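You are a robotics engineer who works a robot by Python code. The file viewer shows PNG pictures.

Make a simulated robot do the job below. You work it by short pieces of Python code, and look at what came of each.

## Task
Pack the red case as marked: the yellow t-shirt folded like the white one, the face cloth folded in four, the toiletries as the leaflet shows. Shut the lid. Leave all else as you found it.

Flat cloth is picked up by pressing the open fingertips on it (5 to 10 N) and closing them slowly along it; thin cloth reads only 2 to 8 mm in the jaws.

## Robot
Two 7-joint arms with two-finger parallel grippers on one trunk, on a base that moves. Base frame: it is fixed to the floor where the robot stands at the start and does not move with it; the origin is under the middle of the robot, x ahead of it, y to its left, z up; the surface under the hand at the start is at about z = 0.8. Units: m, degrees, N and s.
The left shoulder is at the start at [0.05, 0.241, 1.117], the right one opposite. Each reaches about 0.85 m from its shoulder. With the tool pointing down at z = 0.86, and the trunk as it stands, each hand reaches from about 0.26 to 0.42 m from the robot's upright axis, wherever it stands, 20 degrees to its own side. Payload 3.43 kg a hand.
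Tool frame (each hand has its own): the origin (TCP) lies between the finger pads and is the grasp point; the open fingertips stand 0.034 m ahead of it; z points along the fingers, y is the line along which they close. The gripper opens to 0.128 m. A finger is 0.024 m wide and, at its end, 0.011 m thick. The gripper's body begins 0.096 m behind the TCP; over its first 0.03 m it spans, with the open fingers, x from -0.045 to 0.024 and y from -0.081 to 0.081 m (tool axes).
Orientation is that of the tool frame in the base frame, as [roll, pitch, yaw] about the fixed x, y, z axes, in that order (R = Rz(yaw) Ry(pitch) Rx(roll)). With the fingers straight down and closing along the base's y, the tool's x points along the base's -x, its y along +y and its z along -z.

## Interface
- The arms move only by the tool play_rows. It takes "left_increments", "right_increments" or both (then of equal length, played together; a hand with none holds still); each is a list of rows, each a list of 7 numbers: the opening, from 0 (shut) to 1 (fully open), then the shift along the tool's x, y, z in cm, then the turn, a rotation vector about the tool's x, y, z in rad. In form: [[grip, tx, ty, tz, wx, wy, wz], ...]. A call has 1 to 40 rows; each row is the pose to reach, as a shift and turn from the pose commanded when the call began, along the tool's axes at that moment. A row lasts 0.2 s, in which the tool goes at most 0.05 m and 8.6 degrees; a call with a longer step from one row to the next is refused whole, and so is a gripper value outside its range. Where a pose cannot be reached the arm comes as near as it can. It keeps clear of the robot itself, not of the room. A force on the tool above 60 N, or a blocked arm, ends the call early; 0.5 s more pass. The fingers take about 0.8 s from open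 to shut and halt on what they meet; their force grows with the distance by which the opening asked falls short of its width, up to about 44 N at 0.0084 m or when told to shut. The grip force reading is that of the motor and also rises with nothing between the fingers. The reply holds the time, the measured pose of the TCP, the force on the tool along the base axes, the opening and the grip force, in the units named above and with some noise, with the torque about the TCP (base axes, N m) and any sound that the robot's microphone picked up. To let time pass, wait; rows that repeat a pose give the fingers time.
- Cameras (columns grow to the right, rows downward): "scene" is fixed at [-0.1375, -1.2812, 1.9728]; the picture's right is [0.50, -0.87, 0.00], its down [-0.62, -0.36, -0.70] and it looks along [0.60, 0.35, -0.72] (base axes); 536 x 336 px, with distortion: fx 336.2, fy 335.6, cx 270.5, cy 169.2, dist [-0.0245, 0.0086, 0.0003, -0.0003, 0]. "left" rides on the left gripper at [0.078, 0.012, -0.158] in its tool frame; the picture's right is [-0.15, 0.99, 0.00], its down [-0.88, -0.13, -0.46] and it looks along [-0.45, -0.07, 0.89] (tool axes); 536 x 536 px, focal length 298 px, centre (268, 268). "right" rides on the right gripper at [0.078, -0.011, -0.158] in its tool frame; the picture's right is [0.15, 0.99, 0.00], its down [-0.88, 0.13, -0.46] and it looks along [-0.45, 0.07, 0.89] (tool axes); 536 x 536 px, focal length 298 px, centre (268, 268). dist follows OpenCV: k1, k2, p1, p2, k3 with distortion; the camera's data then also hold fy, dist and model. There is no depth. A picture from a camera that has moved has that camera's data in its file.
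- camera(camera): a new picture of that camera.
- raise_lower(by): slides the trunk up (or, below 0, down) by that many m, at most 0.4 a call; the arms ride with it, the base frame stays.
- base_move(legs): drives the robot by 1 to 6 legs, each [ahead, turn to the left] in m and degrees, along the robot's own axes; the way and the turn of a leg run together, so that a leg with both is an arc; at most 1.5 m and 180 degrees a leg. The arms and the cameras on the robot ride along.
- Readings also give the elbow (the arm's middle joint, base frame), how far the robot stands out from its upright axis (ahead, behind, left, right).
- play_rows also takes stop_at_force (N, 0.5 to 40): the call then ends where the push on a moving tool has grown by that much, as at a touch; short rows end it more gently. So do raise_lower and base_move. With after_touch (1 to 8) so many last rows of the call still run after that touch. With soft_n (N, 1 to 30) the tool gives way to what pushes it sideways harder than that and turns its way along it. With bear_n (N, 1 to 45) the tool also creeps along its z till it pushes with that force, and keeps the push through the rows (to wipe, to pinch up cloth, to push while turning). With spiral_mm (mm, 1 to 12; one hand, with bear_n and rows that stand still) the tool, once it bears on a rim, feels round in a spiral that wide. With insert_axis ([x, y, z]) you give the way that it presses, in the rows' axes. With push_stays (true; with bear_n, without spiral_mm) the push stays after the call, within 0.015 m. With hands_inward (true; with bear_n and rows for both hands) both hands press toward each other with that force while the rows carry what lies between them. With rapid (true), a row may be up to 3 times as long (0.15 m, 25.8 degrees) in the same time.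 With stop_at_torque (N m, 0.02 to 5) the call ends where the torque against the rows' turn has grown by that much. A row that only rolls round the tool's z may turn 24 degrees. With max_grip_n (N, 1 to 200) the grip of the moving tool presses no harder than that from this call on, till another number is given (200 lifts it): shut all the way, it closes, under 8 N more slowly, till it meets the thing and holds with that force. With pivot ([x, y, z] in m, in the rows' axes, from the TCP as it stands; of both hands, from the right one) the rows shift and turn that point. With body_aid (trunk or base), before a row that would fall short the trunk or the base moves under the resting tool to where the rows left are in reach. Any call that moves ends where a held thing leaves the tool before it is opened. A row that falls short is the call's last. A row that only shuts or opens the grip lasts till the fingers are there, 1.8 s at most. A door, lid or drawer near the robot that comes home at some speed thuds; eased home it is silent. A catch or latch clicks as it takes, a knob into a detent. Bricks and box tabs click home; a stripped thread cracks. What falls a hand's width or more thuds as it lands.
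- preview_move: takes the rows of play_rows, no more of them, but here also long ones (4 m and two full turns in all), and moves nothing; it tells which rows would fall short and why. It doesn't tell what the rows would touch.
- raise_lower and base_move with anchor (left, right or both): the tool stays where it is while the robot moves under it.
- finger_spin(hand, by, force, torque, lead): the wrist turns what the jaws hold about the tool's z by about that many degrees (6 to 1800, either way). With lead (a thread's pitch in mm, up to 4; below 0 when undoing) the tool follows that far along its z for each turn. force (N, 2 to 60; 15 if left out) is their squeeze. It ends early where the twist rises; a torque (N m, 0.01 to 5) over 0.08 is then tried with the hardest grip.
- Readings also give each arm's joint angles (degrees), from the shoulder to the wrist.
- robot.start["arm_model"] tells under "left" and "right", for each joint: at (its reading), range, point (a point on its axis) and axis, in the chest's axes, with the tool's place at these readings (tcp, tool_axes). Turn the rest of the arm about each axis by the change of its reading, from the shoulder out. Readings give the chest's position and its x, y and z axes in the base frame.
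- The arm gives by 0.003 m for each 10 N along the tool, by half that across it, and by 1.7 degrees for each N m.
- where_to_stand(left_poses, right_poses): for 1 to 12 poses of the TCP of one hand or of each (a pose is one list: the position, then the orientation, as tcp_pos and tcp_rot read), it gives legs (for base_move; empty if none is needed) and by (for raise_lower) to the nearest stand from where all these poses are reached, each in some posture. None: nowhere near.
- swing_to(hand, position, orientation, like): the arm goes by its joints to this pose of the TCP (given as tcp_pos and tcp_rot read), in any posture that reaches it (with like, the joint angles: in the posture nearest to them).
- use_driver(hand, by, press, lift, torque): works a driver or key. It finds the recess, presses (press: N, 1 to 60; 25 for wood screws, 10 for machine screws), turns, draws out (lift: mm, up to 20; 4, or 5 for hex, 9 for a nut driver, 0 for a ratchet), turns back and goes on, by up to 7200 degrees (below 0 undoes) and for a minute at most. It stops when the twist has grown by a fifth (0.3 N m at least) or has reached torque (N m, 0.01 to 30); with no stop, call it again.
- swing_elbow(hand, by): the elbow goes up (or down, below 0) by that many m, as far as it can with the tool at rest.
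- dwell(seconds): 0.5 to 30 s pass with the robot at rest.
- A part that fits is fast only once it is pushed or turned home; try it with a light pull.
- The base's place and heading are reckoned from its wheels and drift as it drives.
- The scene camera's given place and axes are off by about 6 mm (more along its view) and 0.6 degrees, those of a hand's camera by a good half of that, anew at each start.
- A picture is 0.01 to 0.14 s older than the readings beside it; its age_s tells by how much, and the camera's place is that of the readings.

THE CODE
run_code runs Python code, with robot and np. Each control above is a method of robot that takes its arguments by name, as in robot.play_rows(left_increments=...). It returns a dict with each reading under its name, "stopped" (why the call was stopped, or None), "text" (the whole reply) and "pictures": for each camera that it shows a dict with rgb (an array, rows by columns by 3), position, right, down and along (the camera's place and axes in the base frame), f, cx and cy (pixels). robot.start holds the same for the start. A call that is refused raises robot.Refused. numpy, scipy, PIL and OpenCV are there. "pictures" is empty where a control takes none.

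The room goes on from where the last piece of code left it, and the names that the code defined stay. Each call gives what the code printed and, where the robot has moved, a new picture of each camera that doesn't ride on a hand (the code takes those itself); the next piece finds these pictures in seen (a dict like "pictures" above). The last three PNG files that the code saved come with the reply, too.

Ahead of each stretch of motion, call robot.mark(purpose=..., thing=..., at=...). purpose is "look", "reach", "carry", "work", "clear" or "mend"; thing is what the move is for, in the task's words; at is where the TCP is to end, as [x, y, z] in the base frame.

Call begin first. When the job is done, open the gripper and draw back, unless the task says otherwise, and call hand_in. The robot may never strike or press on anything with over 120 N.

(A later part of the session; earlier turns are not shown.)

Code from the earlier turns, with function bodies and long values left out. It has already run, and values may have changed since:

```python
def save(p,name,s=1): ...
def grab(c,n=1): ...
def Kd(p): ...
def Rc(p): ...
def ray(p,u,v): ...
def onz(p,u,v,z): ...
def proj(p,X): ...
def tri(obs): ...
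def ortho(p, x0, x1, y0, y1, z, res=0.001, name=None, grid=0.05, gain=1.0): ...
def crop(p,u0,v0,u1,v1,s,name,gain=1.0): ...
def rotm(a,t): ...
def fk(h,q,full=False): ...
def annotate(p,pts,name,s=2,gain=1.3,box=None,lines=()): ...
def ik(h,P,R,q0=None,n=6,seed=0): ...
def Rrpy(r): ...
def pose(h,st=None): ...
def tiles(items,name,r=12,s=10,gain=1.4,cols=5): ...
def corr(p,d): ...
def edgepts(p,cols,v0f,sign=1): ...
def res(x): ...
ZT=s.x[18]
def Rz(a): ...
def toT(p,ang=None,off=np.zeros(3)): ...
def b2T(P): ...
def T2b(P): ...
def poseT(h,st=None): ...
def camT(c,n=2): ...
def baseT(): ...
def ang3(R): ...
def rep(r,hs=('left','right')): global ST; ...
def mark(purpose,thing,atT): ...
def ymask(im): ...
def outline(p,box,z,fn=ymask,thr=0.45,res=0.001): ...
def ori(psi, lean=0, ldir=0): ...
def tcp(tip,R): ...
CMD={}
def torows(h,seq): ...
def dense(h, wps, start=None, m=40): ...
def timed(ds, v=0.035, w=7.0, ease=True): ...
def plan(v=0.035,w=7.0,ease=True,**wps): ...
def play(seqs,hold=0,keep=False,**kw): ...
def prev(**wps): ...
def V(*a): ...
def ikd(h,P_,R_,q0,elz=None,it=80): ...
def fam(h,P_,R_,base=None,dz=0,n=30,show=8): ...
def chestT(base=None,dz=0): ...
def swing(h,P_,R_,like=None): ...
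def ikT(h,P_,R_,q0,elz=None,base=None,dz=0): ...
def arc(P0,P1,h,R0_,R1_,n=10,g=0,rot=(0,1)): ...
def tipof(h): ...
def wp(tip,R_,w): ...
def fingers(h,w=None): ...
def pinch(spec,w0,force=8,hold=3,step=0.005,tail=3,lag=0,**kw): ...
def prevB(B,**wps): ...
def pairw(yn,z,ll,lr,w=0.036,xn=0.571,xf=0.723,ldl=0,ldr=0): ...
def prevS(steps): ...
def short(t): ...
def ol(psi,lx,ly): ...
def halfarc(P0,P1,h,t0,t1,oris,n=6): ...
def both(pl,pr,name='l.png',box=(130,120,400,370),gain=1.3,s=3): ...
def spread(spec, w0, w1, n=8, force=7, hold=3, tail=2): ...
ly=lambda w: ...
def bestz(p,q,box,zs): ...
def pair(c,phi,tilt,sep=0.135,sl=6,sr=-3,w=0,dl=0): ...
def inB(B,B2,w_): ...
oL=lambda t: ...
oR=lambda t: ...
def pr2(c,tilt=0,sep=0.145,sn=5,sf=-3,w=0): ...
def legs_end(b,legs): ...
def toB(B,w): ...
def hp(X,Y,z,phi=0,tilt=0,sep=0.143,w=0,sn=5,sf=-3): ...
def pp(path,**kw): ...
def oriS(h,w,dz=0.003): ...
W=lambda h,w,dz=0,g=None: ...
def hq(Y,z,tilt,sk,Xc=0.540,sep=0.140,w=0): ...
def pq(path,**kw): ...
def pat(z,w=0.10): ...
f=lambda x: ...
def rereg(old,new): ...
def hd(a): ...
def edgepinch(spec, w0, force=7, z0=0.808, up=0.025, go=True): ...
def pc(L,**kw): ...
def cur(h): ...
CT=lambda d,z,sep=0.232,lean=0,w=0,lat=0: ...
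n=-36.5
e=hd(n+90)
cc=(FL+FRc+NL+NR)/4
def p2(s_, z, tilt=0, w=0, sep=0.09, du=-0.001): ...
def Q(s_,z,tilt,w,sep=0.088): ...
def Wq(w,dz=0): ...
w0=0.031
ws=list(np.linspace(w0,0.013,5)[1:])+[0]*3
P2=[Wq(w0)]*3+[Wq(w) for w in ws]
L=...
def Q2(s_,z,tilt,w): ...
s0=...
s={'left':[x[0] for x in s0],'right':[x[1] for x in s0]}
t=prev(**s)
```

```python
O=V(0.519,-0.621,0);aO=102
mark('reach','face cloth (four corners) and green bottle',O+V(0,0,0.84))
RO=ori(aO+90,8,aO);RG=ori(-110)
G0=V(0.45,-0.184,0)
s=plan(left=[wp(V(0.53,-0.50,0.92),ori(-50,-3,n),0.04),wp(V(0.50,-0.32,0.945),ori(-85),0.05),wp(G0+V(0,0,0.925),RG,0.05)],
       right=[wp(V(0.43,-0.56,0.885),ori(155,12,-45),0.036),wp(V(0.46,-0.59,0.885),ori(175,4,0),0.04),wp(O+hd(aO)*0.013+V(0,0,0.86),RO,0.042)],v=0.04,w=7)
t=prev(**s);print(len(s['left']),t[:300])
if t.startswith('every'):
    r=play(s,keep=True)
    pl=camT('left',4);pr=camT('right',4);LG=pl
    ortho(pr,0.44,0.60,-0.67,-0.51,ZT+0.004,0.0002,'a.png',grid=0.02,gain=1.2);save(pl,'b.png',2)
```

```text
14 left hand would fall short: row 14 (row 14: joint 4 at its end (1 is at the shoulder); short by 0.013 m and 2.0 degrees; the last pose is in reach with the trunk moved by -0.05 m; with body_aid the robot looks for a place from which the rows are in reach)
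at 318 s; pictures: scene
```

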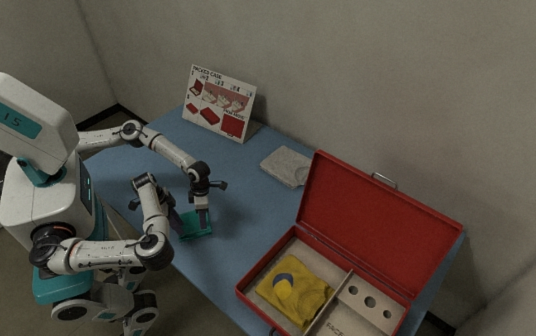

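```python
b=baseT();Gh=G0+hd(b[2])*0.14
s=plan(left=[wp(V(0.54,-0.50,0.915),ori(-50,-3,n),0.04),wp(V(0.565,-0.36,0.93),ori(-85),0.05),wp(Gh+V(0,0,0.925),RG,0.05)],
       right=[wp(V(0.43,-0.56,0.885),ori(155,12,-45),0.036),wp(V(0.46,-0.59,0.885),ori(175,4,0),0.04),wp(O+hd(aO)*0.013+V(0,0,0.86),RO,0.042)],v=0.04,w=7)
t=prev(**s);print(len(s['left']),t[:300])
if t.startswith('every'):
    r=play(s,keep=True)
    pl=camT('left',4);pr=camT('right',4);LG=pl
    ortho(pr,0.44,0.60,-0.67,-0.51,ZT+0.004,0.0002,'a.png',grid=0.02,gain=1.2);save(pl,'b.png',2)
```

```text
13 every row is in reach
t 321.0 stopped None base [  0.124   -0.2699 -26.7981] chest z 1.1155
  left [ 0.5742 -0.2479  0.9573] yaw,leanX,leanY [-110.2    0.2    0. ] F [ 0.9 -0.9 -2.2] w 0.0493 g 0.0 q [121.0, 52.7, -111.6, 118.0, -72.2, 84.9, -22.5]
  right [ 0.5153 -0.6132  0.8926] yaw,leanX,leanY [-167.9   -1.5    8. ] F [-1.4 -1.9  0.8] w 0.0427 g 0.1 q [92.6, 30.9, -92.0, 84.1, -79.9, 87.4, -165.9]
  >> left joints allow a turn about the tool's z of: [150.0, -200.0]
  >> right joints allow a turn about the tool's z of: [350.0, 0.0]
  >> stops so far: 2
   err left [-0.8 -0.8 -1.7] mm 0.3 deg; rows 13
   err right [-2.  -0.3 -1.1] mm 0.2 deg; rows 13
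at 321 s; pictures: scene, a.png, b.png
```

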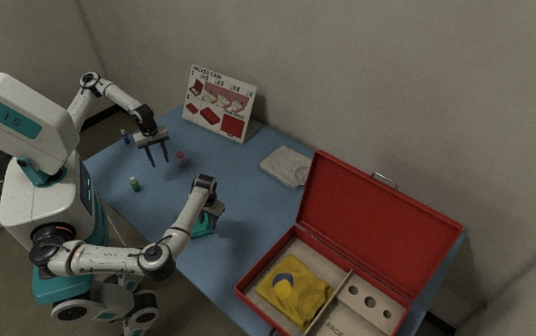

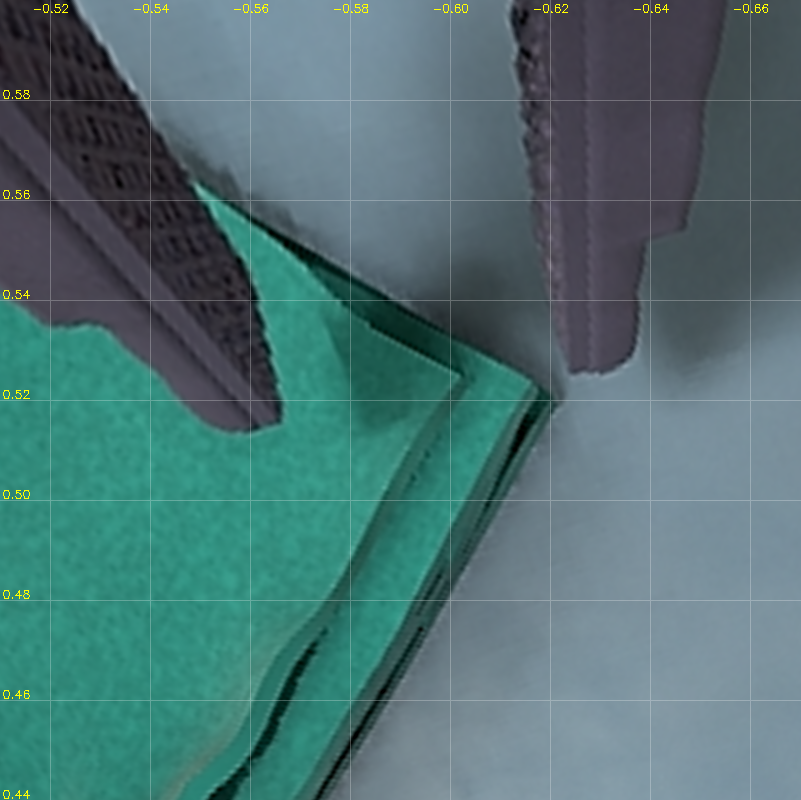

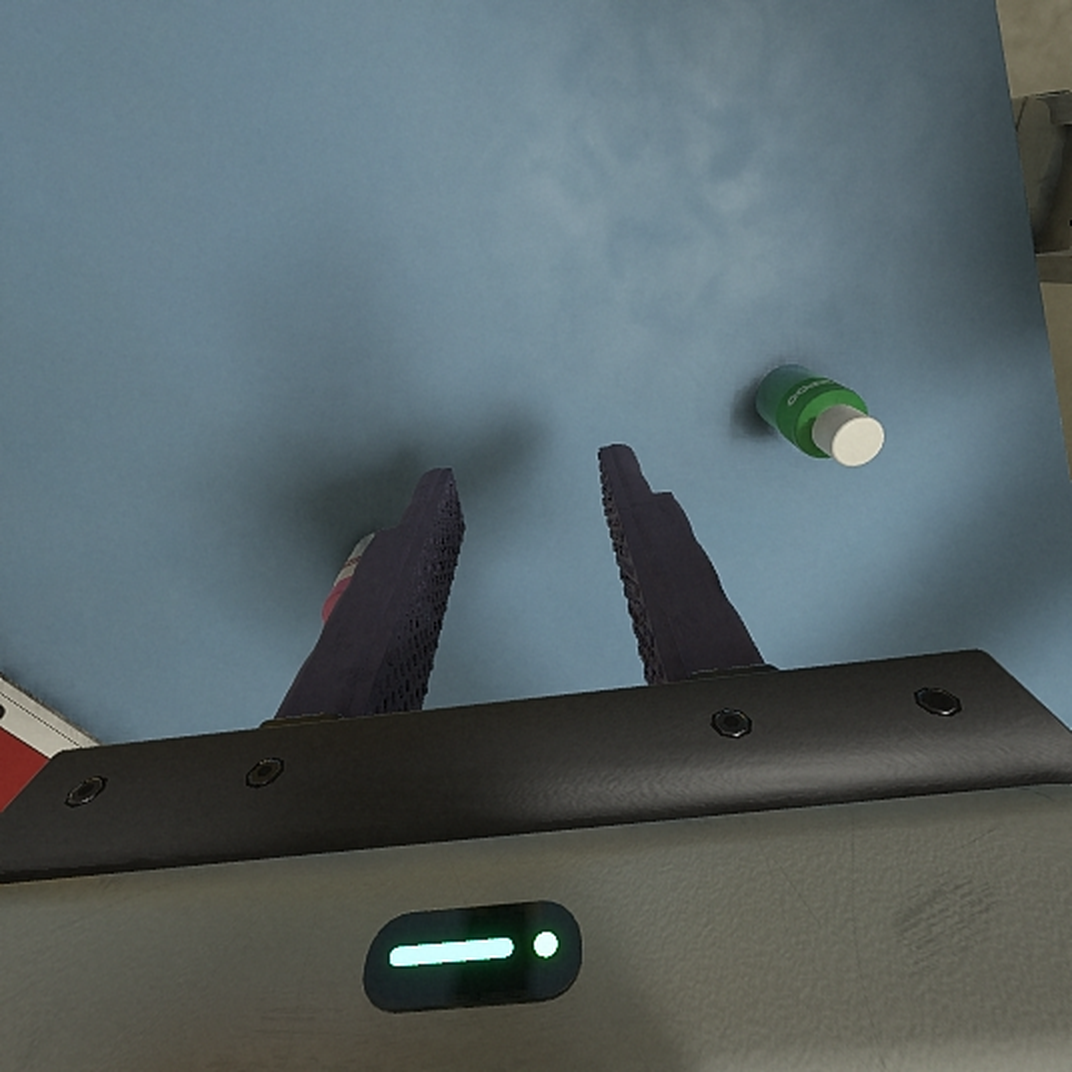

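```python
aO=98;I=V(0.5165,-0.583,0)
def W4(w,dz=0):
    t=min(14,np.degrees(np.arctan(0.0082/(max(w,0.013)+0.011))))
    return wp(I+V(0,0,0.810+dz)-hd(aO)*max(w,0.009)/2,ori(aO+90,t,aO),w)
w0=0.047
s=plan(right=[W4(w0,0.025),W4(w0)],v=0.02,w=6)
ws=list(np.linspace(w0,0.014,8)[1:])+[0]*3
P4=[W4(w0)]*3+[W4(w) for w in ws]
t=prev(right=s['right']+P4);print(t[:300])
if t.startswith('every'):
    play(s,keep=True)
    r=play({'right':P4},bear_n=8)
    P_,R_=poseT('right');CMD['right']=(P_+R_[:,2]*0.003,P4[-1][1]);print(tipof('right'))
    pr=camT('right',3);ps=camT('scene',3);crop(pr,170,100,400,330,5,'a.png',1.3);crop(ps,160,180,240,260,10,'b.png',1.7)
```

```text
every row is in reach
t 322.5 stopped None base [  0.124   -0.2699 -26.7981] chest z 1.1155
  right [ 0.5192 -0.6108  0.8433] yaw,leanX,leanY [-172.    -1.1    8.1] F [-1.  -2.4  4.4] w 0.0465 g 0.2 q [87.9, 30.1, -93.9, 83.0, -83.3, 82.4, -162.5]
  >> right joints allow a turn about the tool's z of: [340.0, -10.0]
  >> stops so far: 2
   err right [-1.2  0.2 -0.4] mm 0.2 deg; rows 5
t 325.2 stopped None base [  0.124   -0.2699 -26.7981] chest z 1.1155
  right [ 0.5171 -0.5962  0.8427] yaw,leanX,leanY [-172.3   -1.4   13.9] F [-1.2 -3.2  7.4] w 0.0073 g 19.5 q [85.8, 30.9, -91.7, 82.4, -79.7, 81.3, -164.2]
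  >> right joints allow a turn about the tool's z of: [360.0, 0.0]
  >> stops so far: 2
   err right [-1.2 -0.6 -0.3] mm 0.6 deg; rows 13
[ 0.51630144 -0.58802041  0.8097112 ]
at 325 s; pictures: scene, a.png, b.png
```

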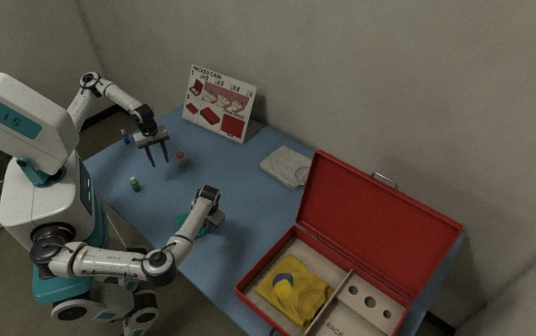

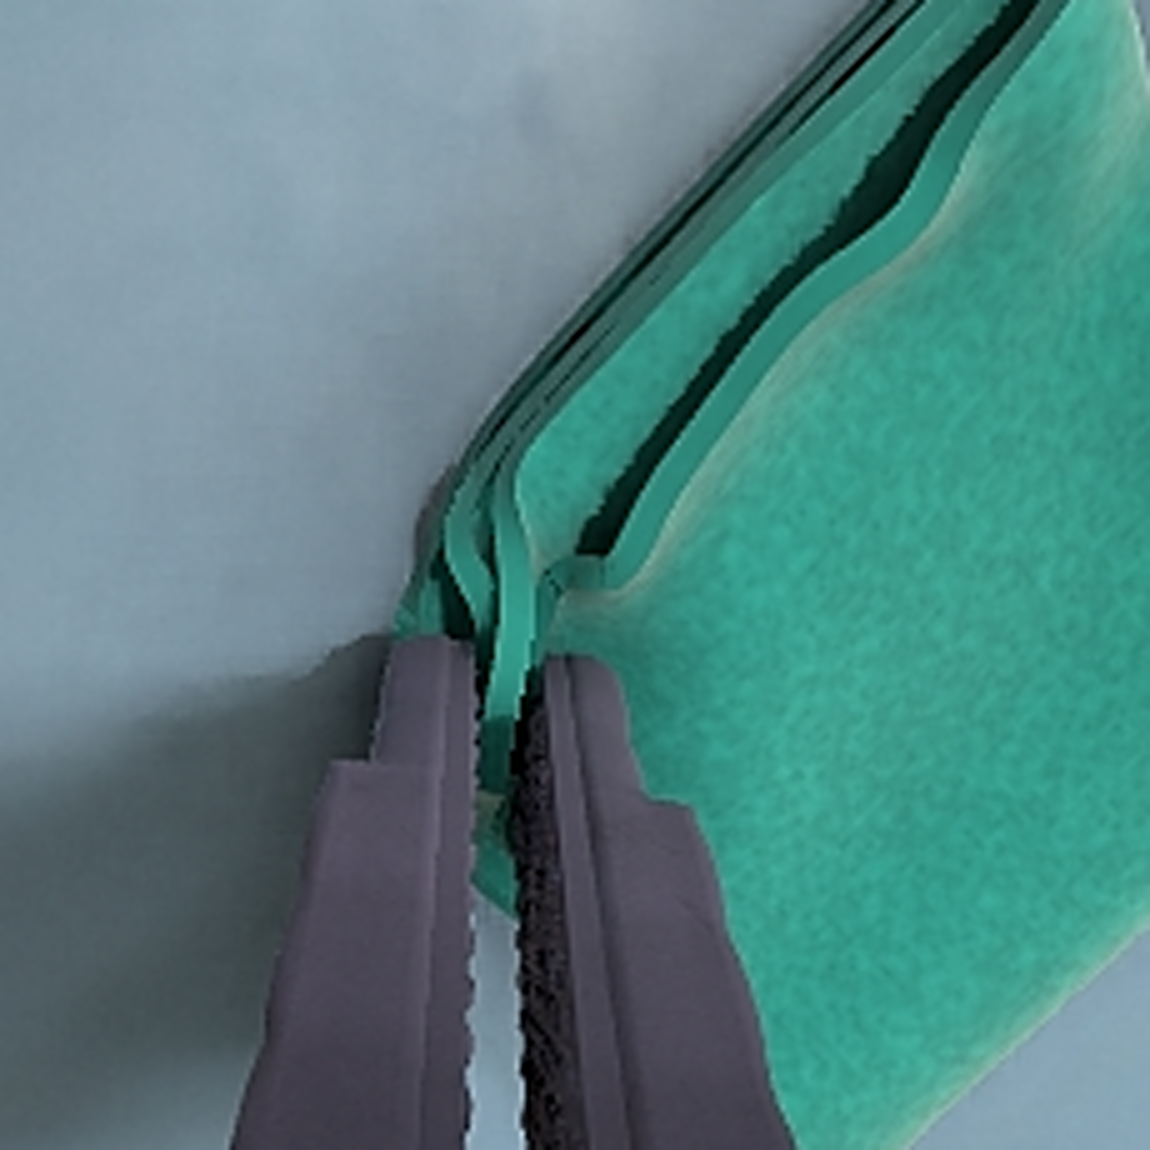

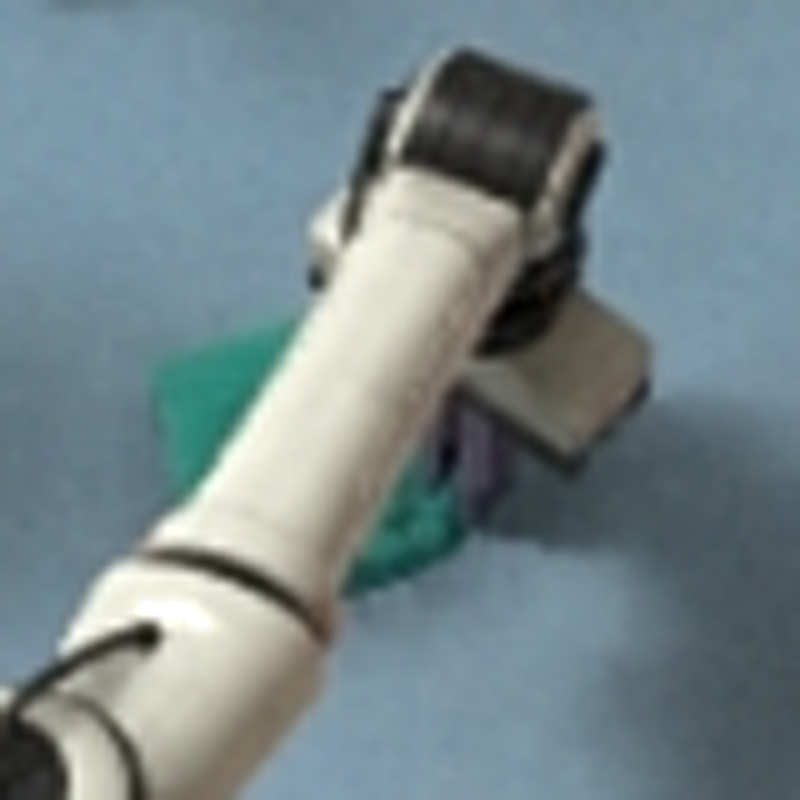

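```python
mark('carry','face cloth',V(0.516,-0.585,0.875))
s=plan(right=[wp(V(0.516,-0.586,0.838),ori(187,12,aO),0)],v=0.015,w=6)
r=play(s,keep=True)
pr=camT('right',3);ps=camT('scene',5);crop(pr,170,100,400,330,5,'a.png',1.3);crop(ps,160,180,240,260,10,'b.png',1.7)
```

```text
t 326.3 stopped None base [  0.124   -0.2699 -26.7981] chest z 1.1155
  right [ 0.5165 -0.593   0.8708] yaw,leanX,leanY [-172.8   -1.7   12.1] F [-0.3 -1.1 -1.7] w 0.007 g 18.9 q [89.0, 30.3, -91.0, 83.8, -79.2, 84.5, -161.1]
  >> right joints allow a turn about the tool's z of: [350.0, -10.0]
  >> stops so far: 2
   err right [-0.5  0.  -0.5] mm 0.3 deg; rows 4
at 326 s; pictures: scene, a.png, b.png
```

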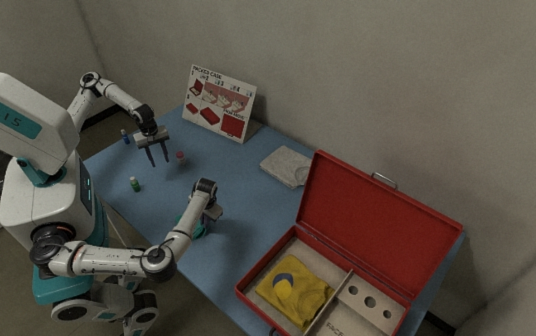

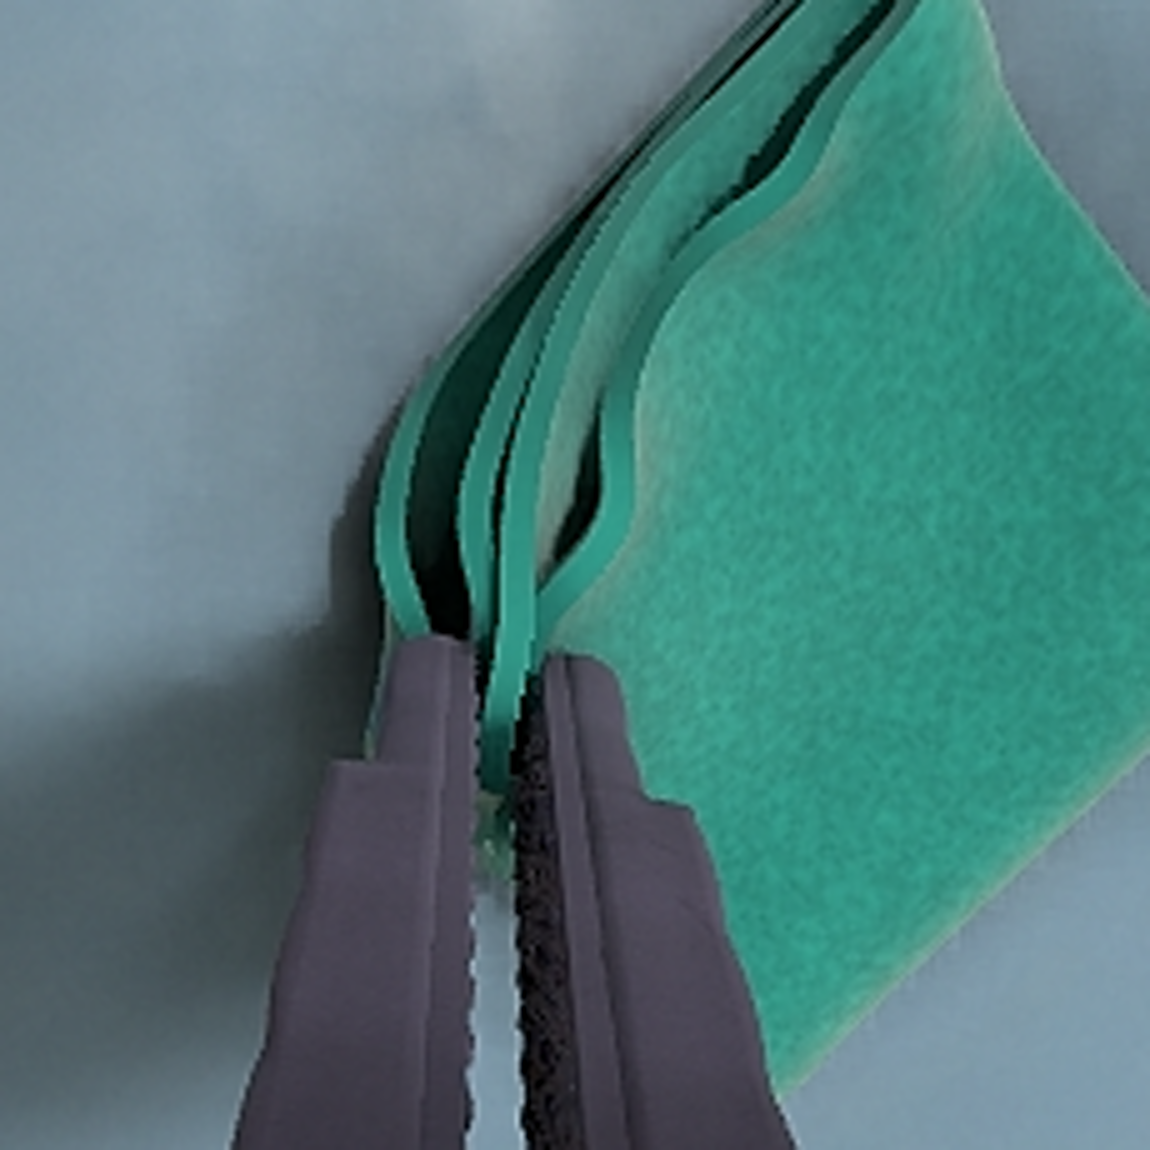

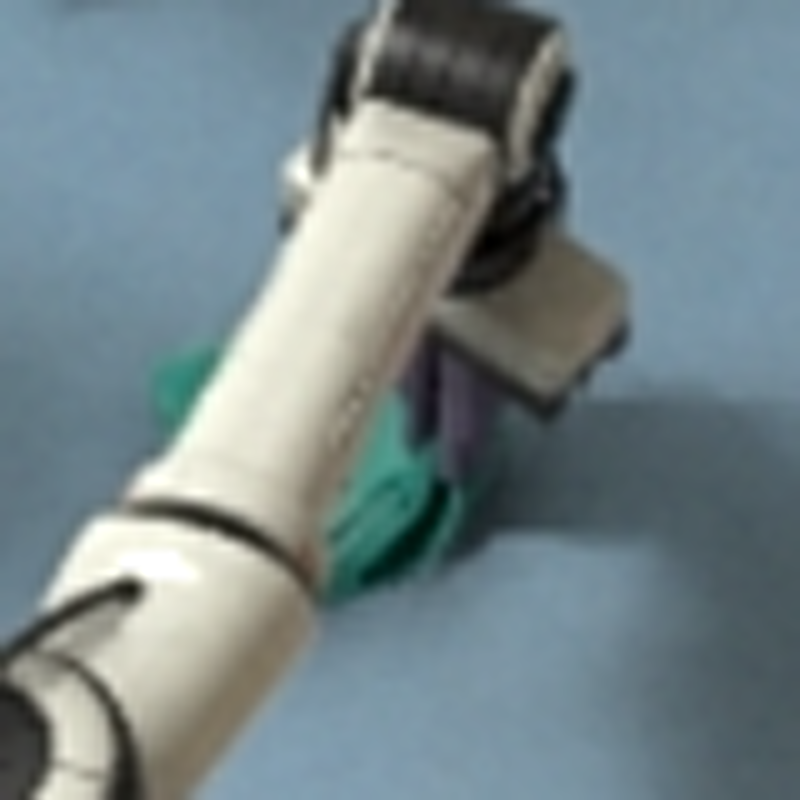

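```python
s=plan(right=[wp(V(0.51,-0.565,0.90),ori(186,8,aO),0),wp(V(0.495,-0.55,0.98),ori(175,2,aO),0),wp(V(0.47,-0.55,1.05),ori(130,0,aO),0)],v=0.025,w=6)
t=prev(**s);print(len(s['right']),t[:200])
r=play(s,keep=True)
pr=camT('right',3);ps=camT('scene',6);crop(pr,150,100,400,350,4,'a.png',1.3);crop(ps,140,150,220,240,10,'b.png',1.7)
```

```text
16 every row is in reach
t 329.9 stopped None base [  0.124   -0.2699 -26.7981] chest z 1.1162
  right [ 0.4695 -0.5495  1.0835] yaw,leanX,leanY [1.299e+02 1.000e-01 1.000e-01] F [-1.4 -0.1 -0.2] w 0.007 g 18.3 q [117.2, 25.6, -88.8, 90.7, -64.9, 102.0, -88.5]
  >> right joints allow a turn about the tool's z of: [290.0, -80.0]
  >> stops so far: 2
   err right [-0.5  0.5 -0.5] mm 0.1 deg; rows 16
at 330 s; pictures: scene, a.png, b.png
```

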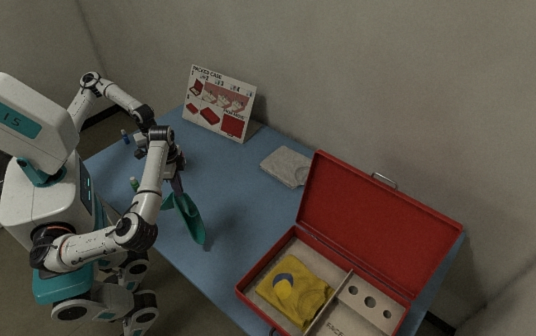

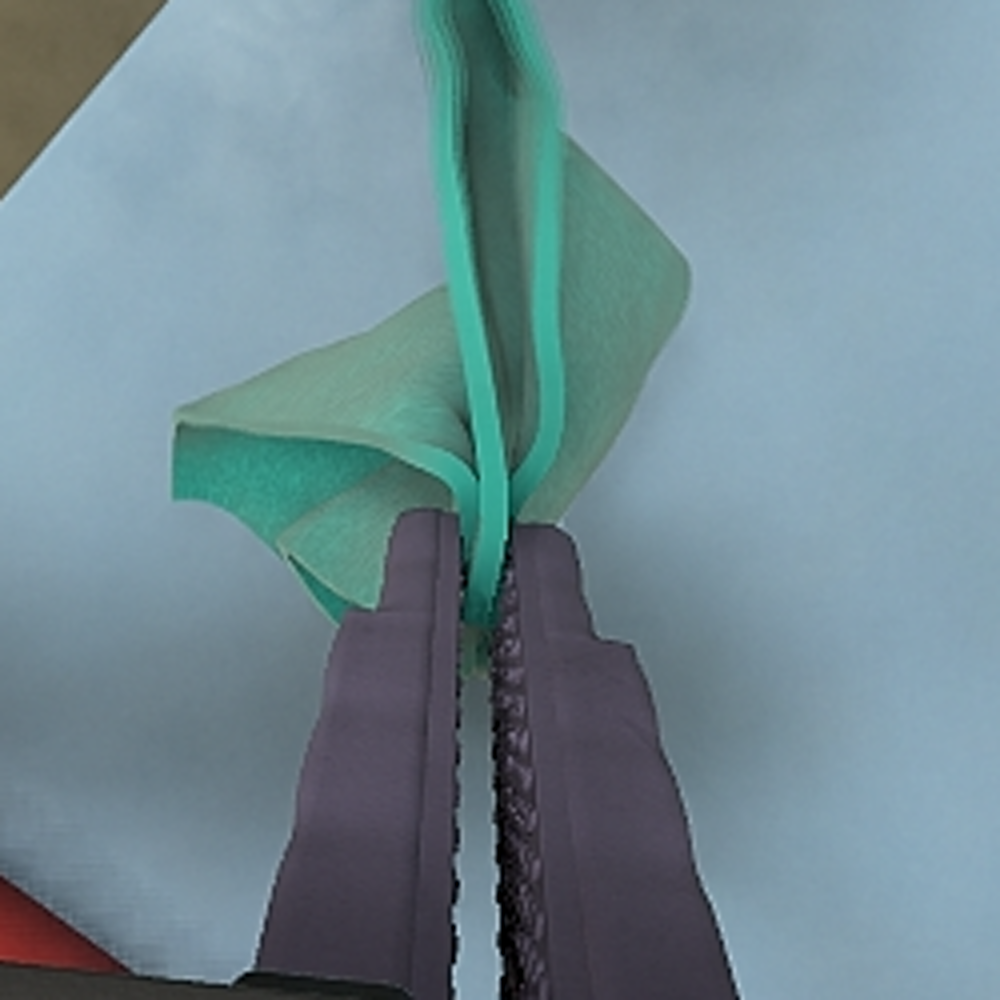

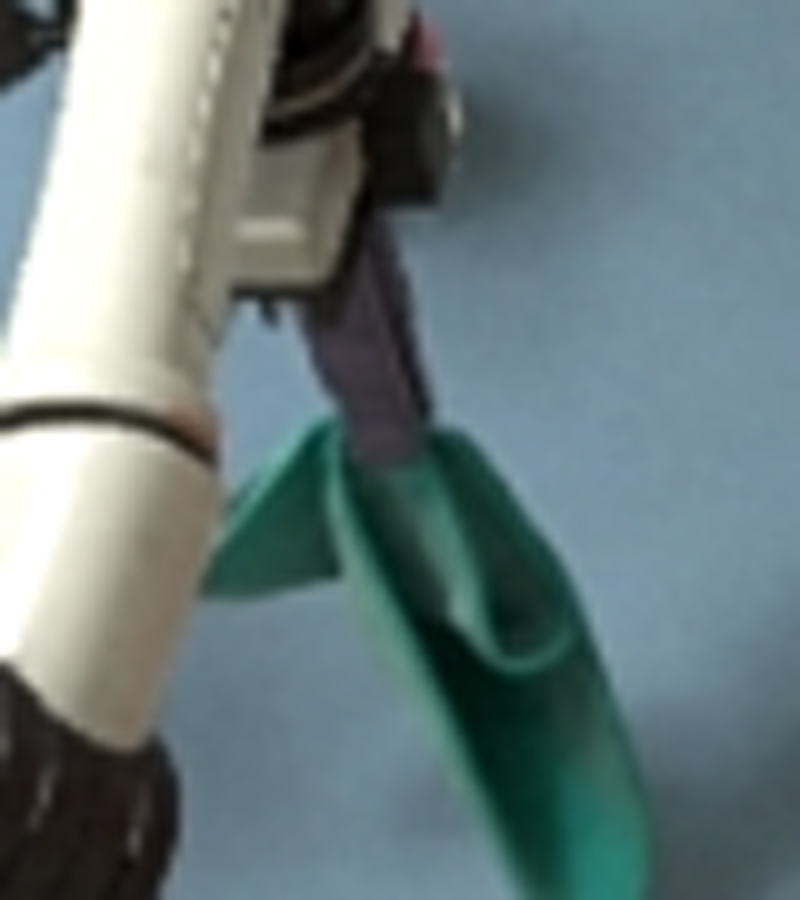

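```python
r=rep(robot.dwell(seconds=1.0),['right'])
pr=camT('right',5);ps=camT('scene',10);save(pr,'a.png',2);crop(ps,145,170,225,260,12,'b.png',1.9)
print(proj(ps,np.array([tipof('right')])))
```

```text
t 332.7 stopped None base [  0.124   -0.2699 -26.7981] chest z 1.1163
  right [ 0.4694 -0.5497  1.0836] yaw,leanX,leanY [1.3e+02 2.0e-01 1.0e-01] F [-1.4 -0.2 -0.2] w 0.007 g 18.1 q [117.1, 25.6, -88.8, 90.7, -64.9, 102.0, -88.6]
  >> stops so far: 2
[[181.17081253 192.62106895]]
at 333 s; pictures: scene, a.png, b.png
```

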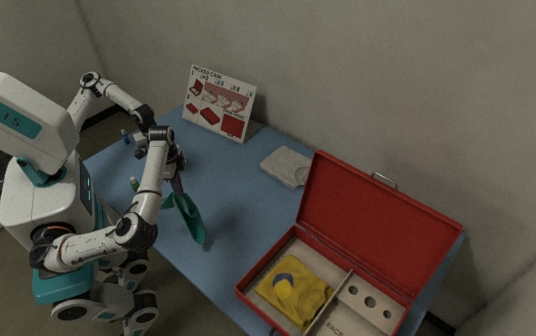

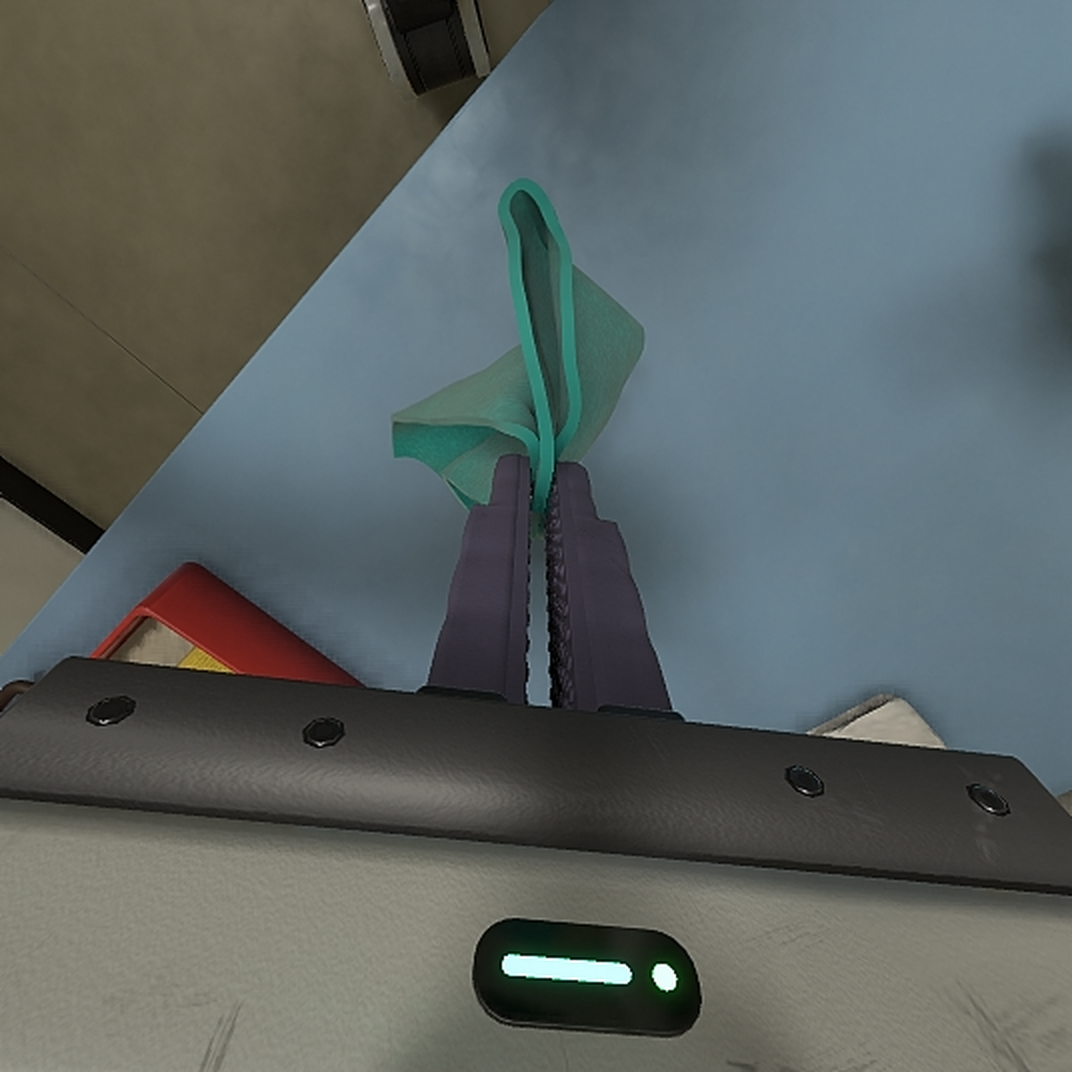

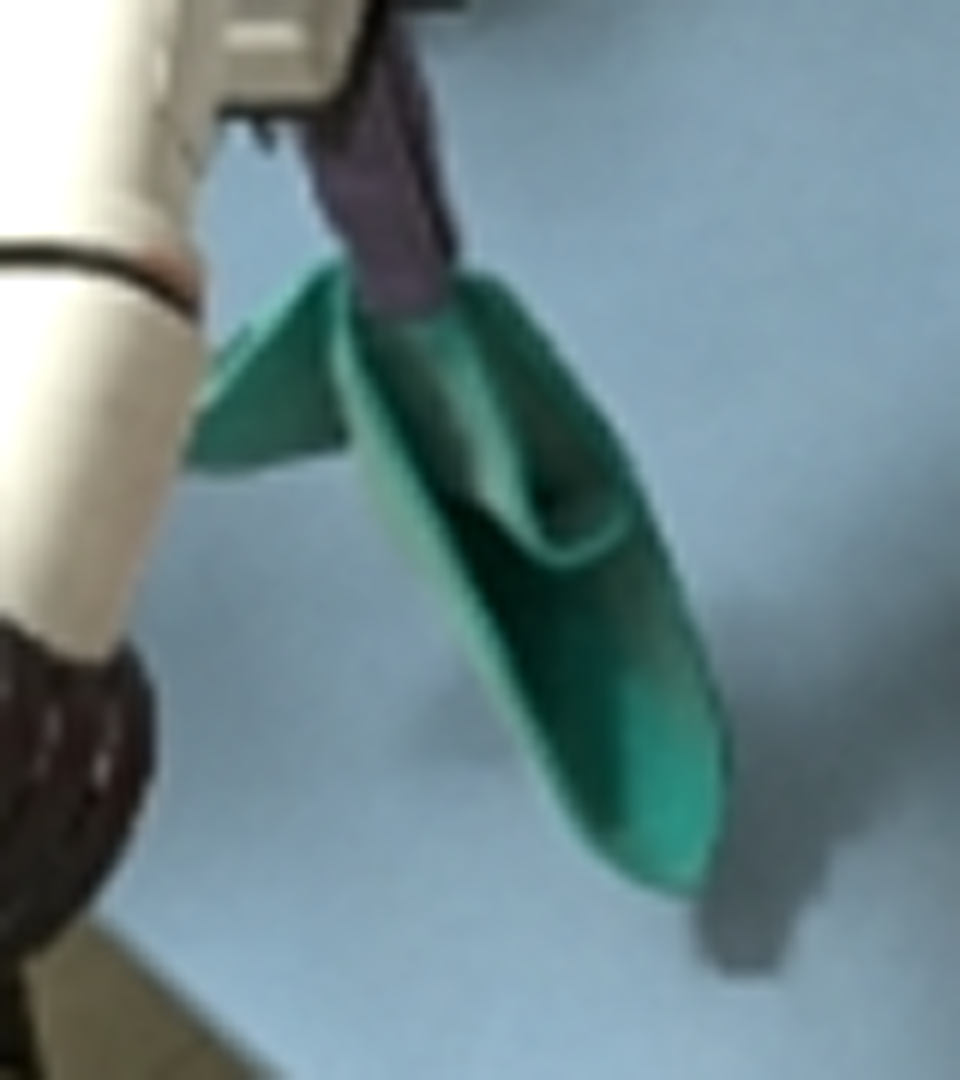

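```python
K=tipof('right');print(K)
for z in (0.81,0.82,0.83,0.84):
    a=onz(ps,202.0,244.0,z);print(z,np.round(a,3),round(np.linalg.norm(a-K),3),np.round(proj(pr,np.array([a])),0))
for z in (0.90,0.92,0.94,0.96):
    a=onz(pr,321.5,167.5,z);print(z,np.round(a,3),round(np.linalg.norm(a-K),3),np.round(np.degrees(np.arctan2(*(a-K)[1::-1]))),np.round(proj(ps,np.array([a])),0))
for z in (0.95,0.97,0.99):
    a=onz(pr,260,92,z);print(z,np.round(a,3),round(np.linalg.norm(a-K),3),np.round(np.degrees(np.arctan2(*(a-K)[1::-1]))),np.round(proj(ps,np.array([a])),0))
```

```text
[ 0.46946862 -0.54957618  1.04960021]
0.81 [ 0.452 -0.628  0.81 ] 0.253 [[219. 206.]]
0.82 [ 0.449 -0.634  0.82 ] 0.245 [[214. 209.]]
0.83 [ 0.446 -0.639  0.83 ] 0.238 [[208. 212.]]
0.84 [ 0.442 -0.645  0.84 ] 0.232 [[203. 215.]]
0.9 [ 0.487 -0.486  0.9  ] 0.163 74.0 [[182. 206.]]
0.92 [ 0.483 -0.487  0.92 ] 0.145 78.0 [[180. 204.]]
0.94 [ 0.478 -0.488  0.94 ] 0.126 82.0 [[178. 201.]]
0.96 [ 0.474 -0.488  0.96 ] 0.109 86.0 [[176. 199.]]
0.95 [ 0.393 -0.49   0.95 ] 0.139 142.0 [[160. 213.]]
0.97 [ 0.395 -0.49   0.97 ] 0.124 142.0 [[159. 210.]]
0.99 [ 0.396 -0.491  0.99 ] 0.111 141.0 [[158. 207.]]
at 333 s; pictures: none, as the robot has not moved
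```

```python
mark('mend','face cloth',V(0.457,-0.60,0.855))
s=plan(right=[wp(V(0.474,-0.533,1.015),ori(133),0),wp(V(0.486,-0.49,0.96),ori(143),0),wp(V(0.486,-0.49,0.925),ori(152),0)],v=0.018,w=6)
t=prev(**s);print(len(s['right']),t[:200])
r=play(s,keep=True)
pr=camT('right',4);ps=camT('scene',8);save(pr,'a.png',2);crop(ps,145,170,235,260,11,'b.png',1.9)
```

```text
10 every row is in reach
t 335.3 stopped None base [  0.124   -0.2699 -26.7981] chest z 1.1163
  right [ 0.4858 -0.4895  0.9584] yaw,leanX,leanY [151.9  -0.   -0. ] F [-1.4 -1.8  2.2] w 0.007 g 18.0 q [105.2, 18.7, -93.8, 97.6, -75.6, 89.2, -100.3]
  >> right joints allow a turn about the tool's z of: [310.0, -70.0]
  >> stops so far: 2
   err right [-0.2  0.5 -0.6] mm 0.1 deg; rows 10
at 335 s; pictures: scene, a.png, b.png
```

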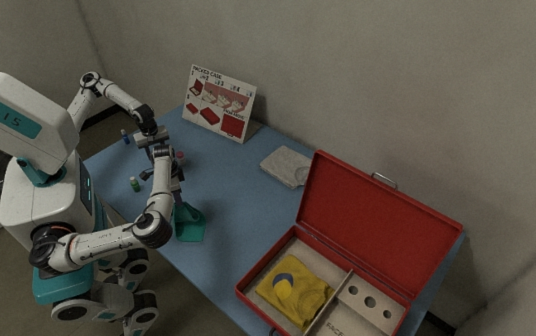

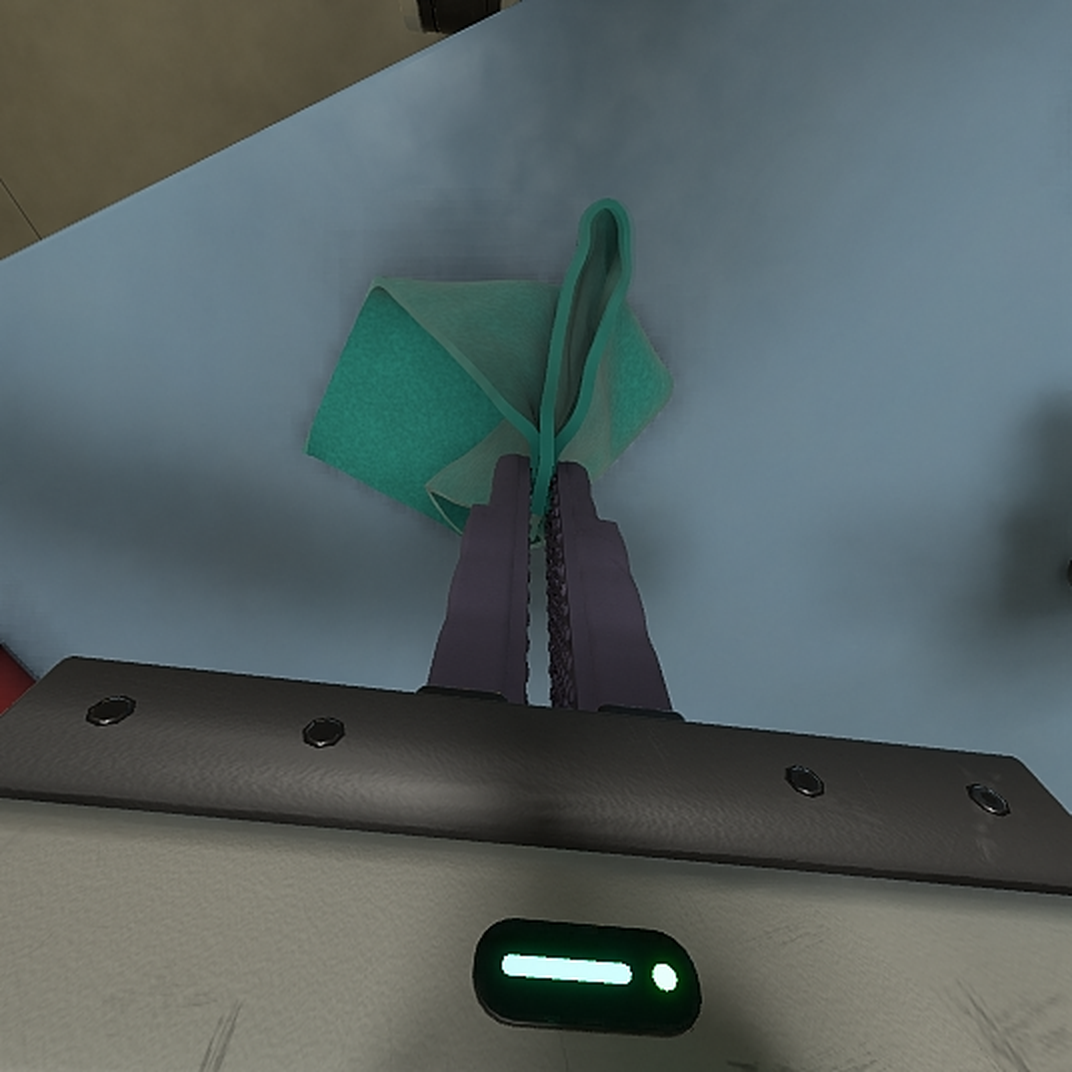

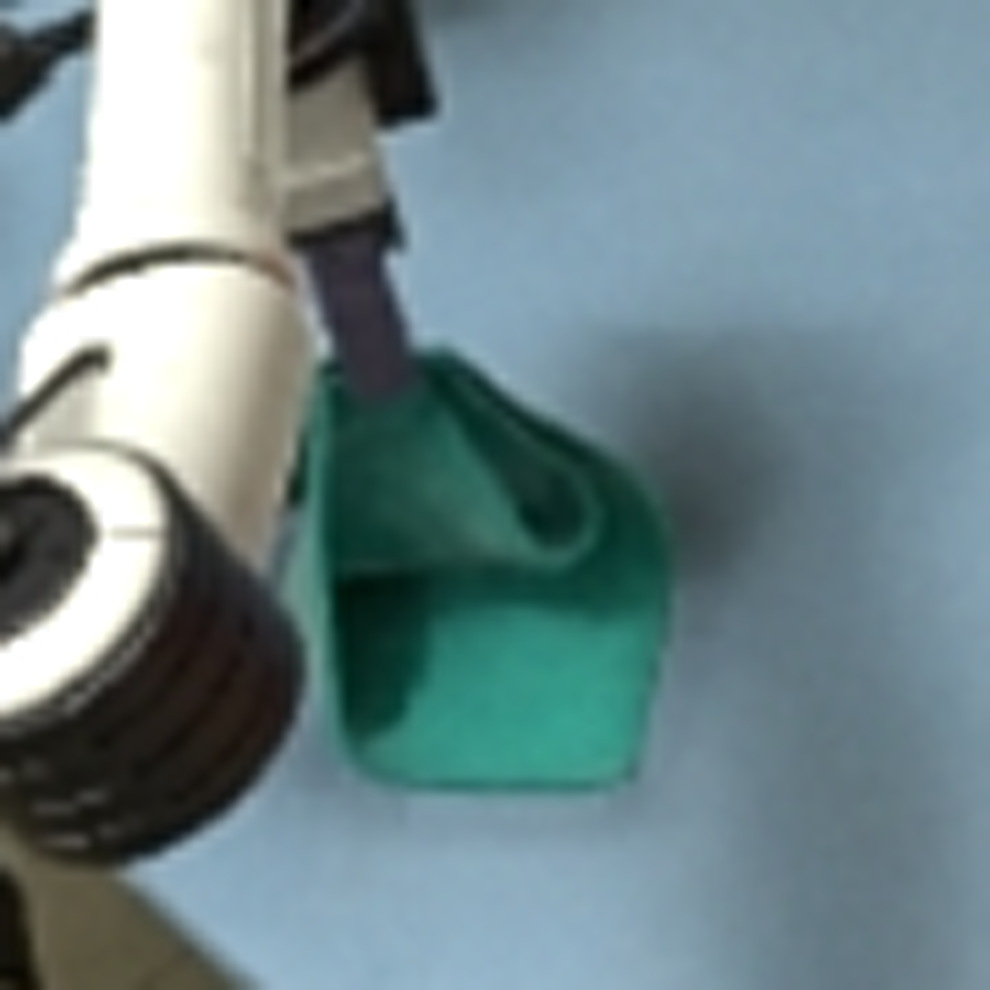

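```python
C4=onz(pr,153.5,226.5,0.803);M34=onz(pr,189,140,0.808);Cn=onz(pr,336,192,0.812);print(C4,M34,Cn,np.degrees(np.arctan2(*(Cn-C4)[1::-1])),np.degrees(np.arctan2(*(M34-C4)[1::-1])),np.linalg.norm(Cn-C4),np.linalg.norm(M34-C4))
p_=onz(pr,232,268,0.803);print(np.degrees(np.arctan2(*(p_-C4)[1::-1])))
a4=(np.degrees(np.arctan2(*(p_-C4)[1::-1]))+np.degrees(np.arctan2(*(M34-C4)[1::-1])))/2;print(a4)
K0=V(C4[0],C4[1],0)
s=plan(right=[wp(K0+hd(a4)*0.10+V(0,0,0.90),ori(a4+84,5,a4),0),wp(K0+hd(a4)*0.058+V(0,0,0.865),ori(a4+88,10,a4),0),wp(K0+hd(a4)*0.036+V(0,0,0.83),ori(a4+90,14,a4),0)],v=0.018,w=6)
t=prev(**s);print(len(s['right']),t[:200])
if t.startswith('every'):
    r=play(s,keep=True)
    pr=camT('right',4);ps=camT('scene',8);save(pr,'a.png',2);crop(ps,145,170,235,260,11,'b.png',1.9)
```

```text
[ 0.47060058 -0.61692181  0.803     ] [ 0.405648   -0.53975703  0.808     ] [ 0.49928301 -0.42161593  0.812     ] 81.64532167264498 130.08862040066458 0.1976058403249689 0.10098634443928416
38.55657885532759
84.32259962799608
11 every row is in reach
t 337.9 stopped None base [  0.124   -0.2699 -26.7981] chest z 1.1162
  right [ 0.4728 -0.5891  0.8621] yaw,leanX,leanY [174.5   1.5  13.8] F [-2.2 -1.  -0.1] w 0.007 g 18.2 q [89.0, 40.0, -93.1, 98.7, -80.2, 77.8, -144.0]
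  >> right joints allow a turn about the tool's z of: [340.0, -20.0]
  >> stops so far: 2
   err right [-0.5  0.2 -0.9] mm 0.3 deg; rows 11
at 338 s; pictures: scene, a.png, b.png
```

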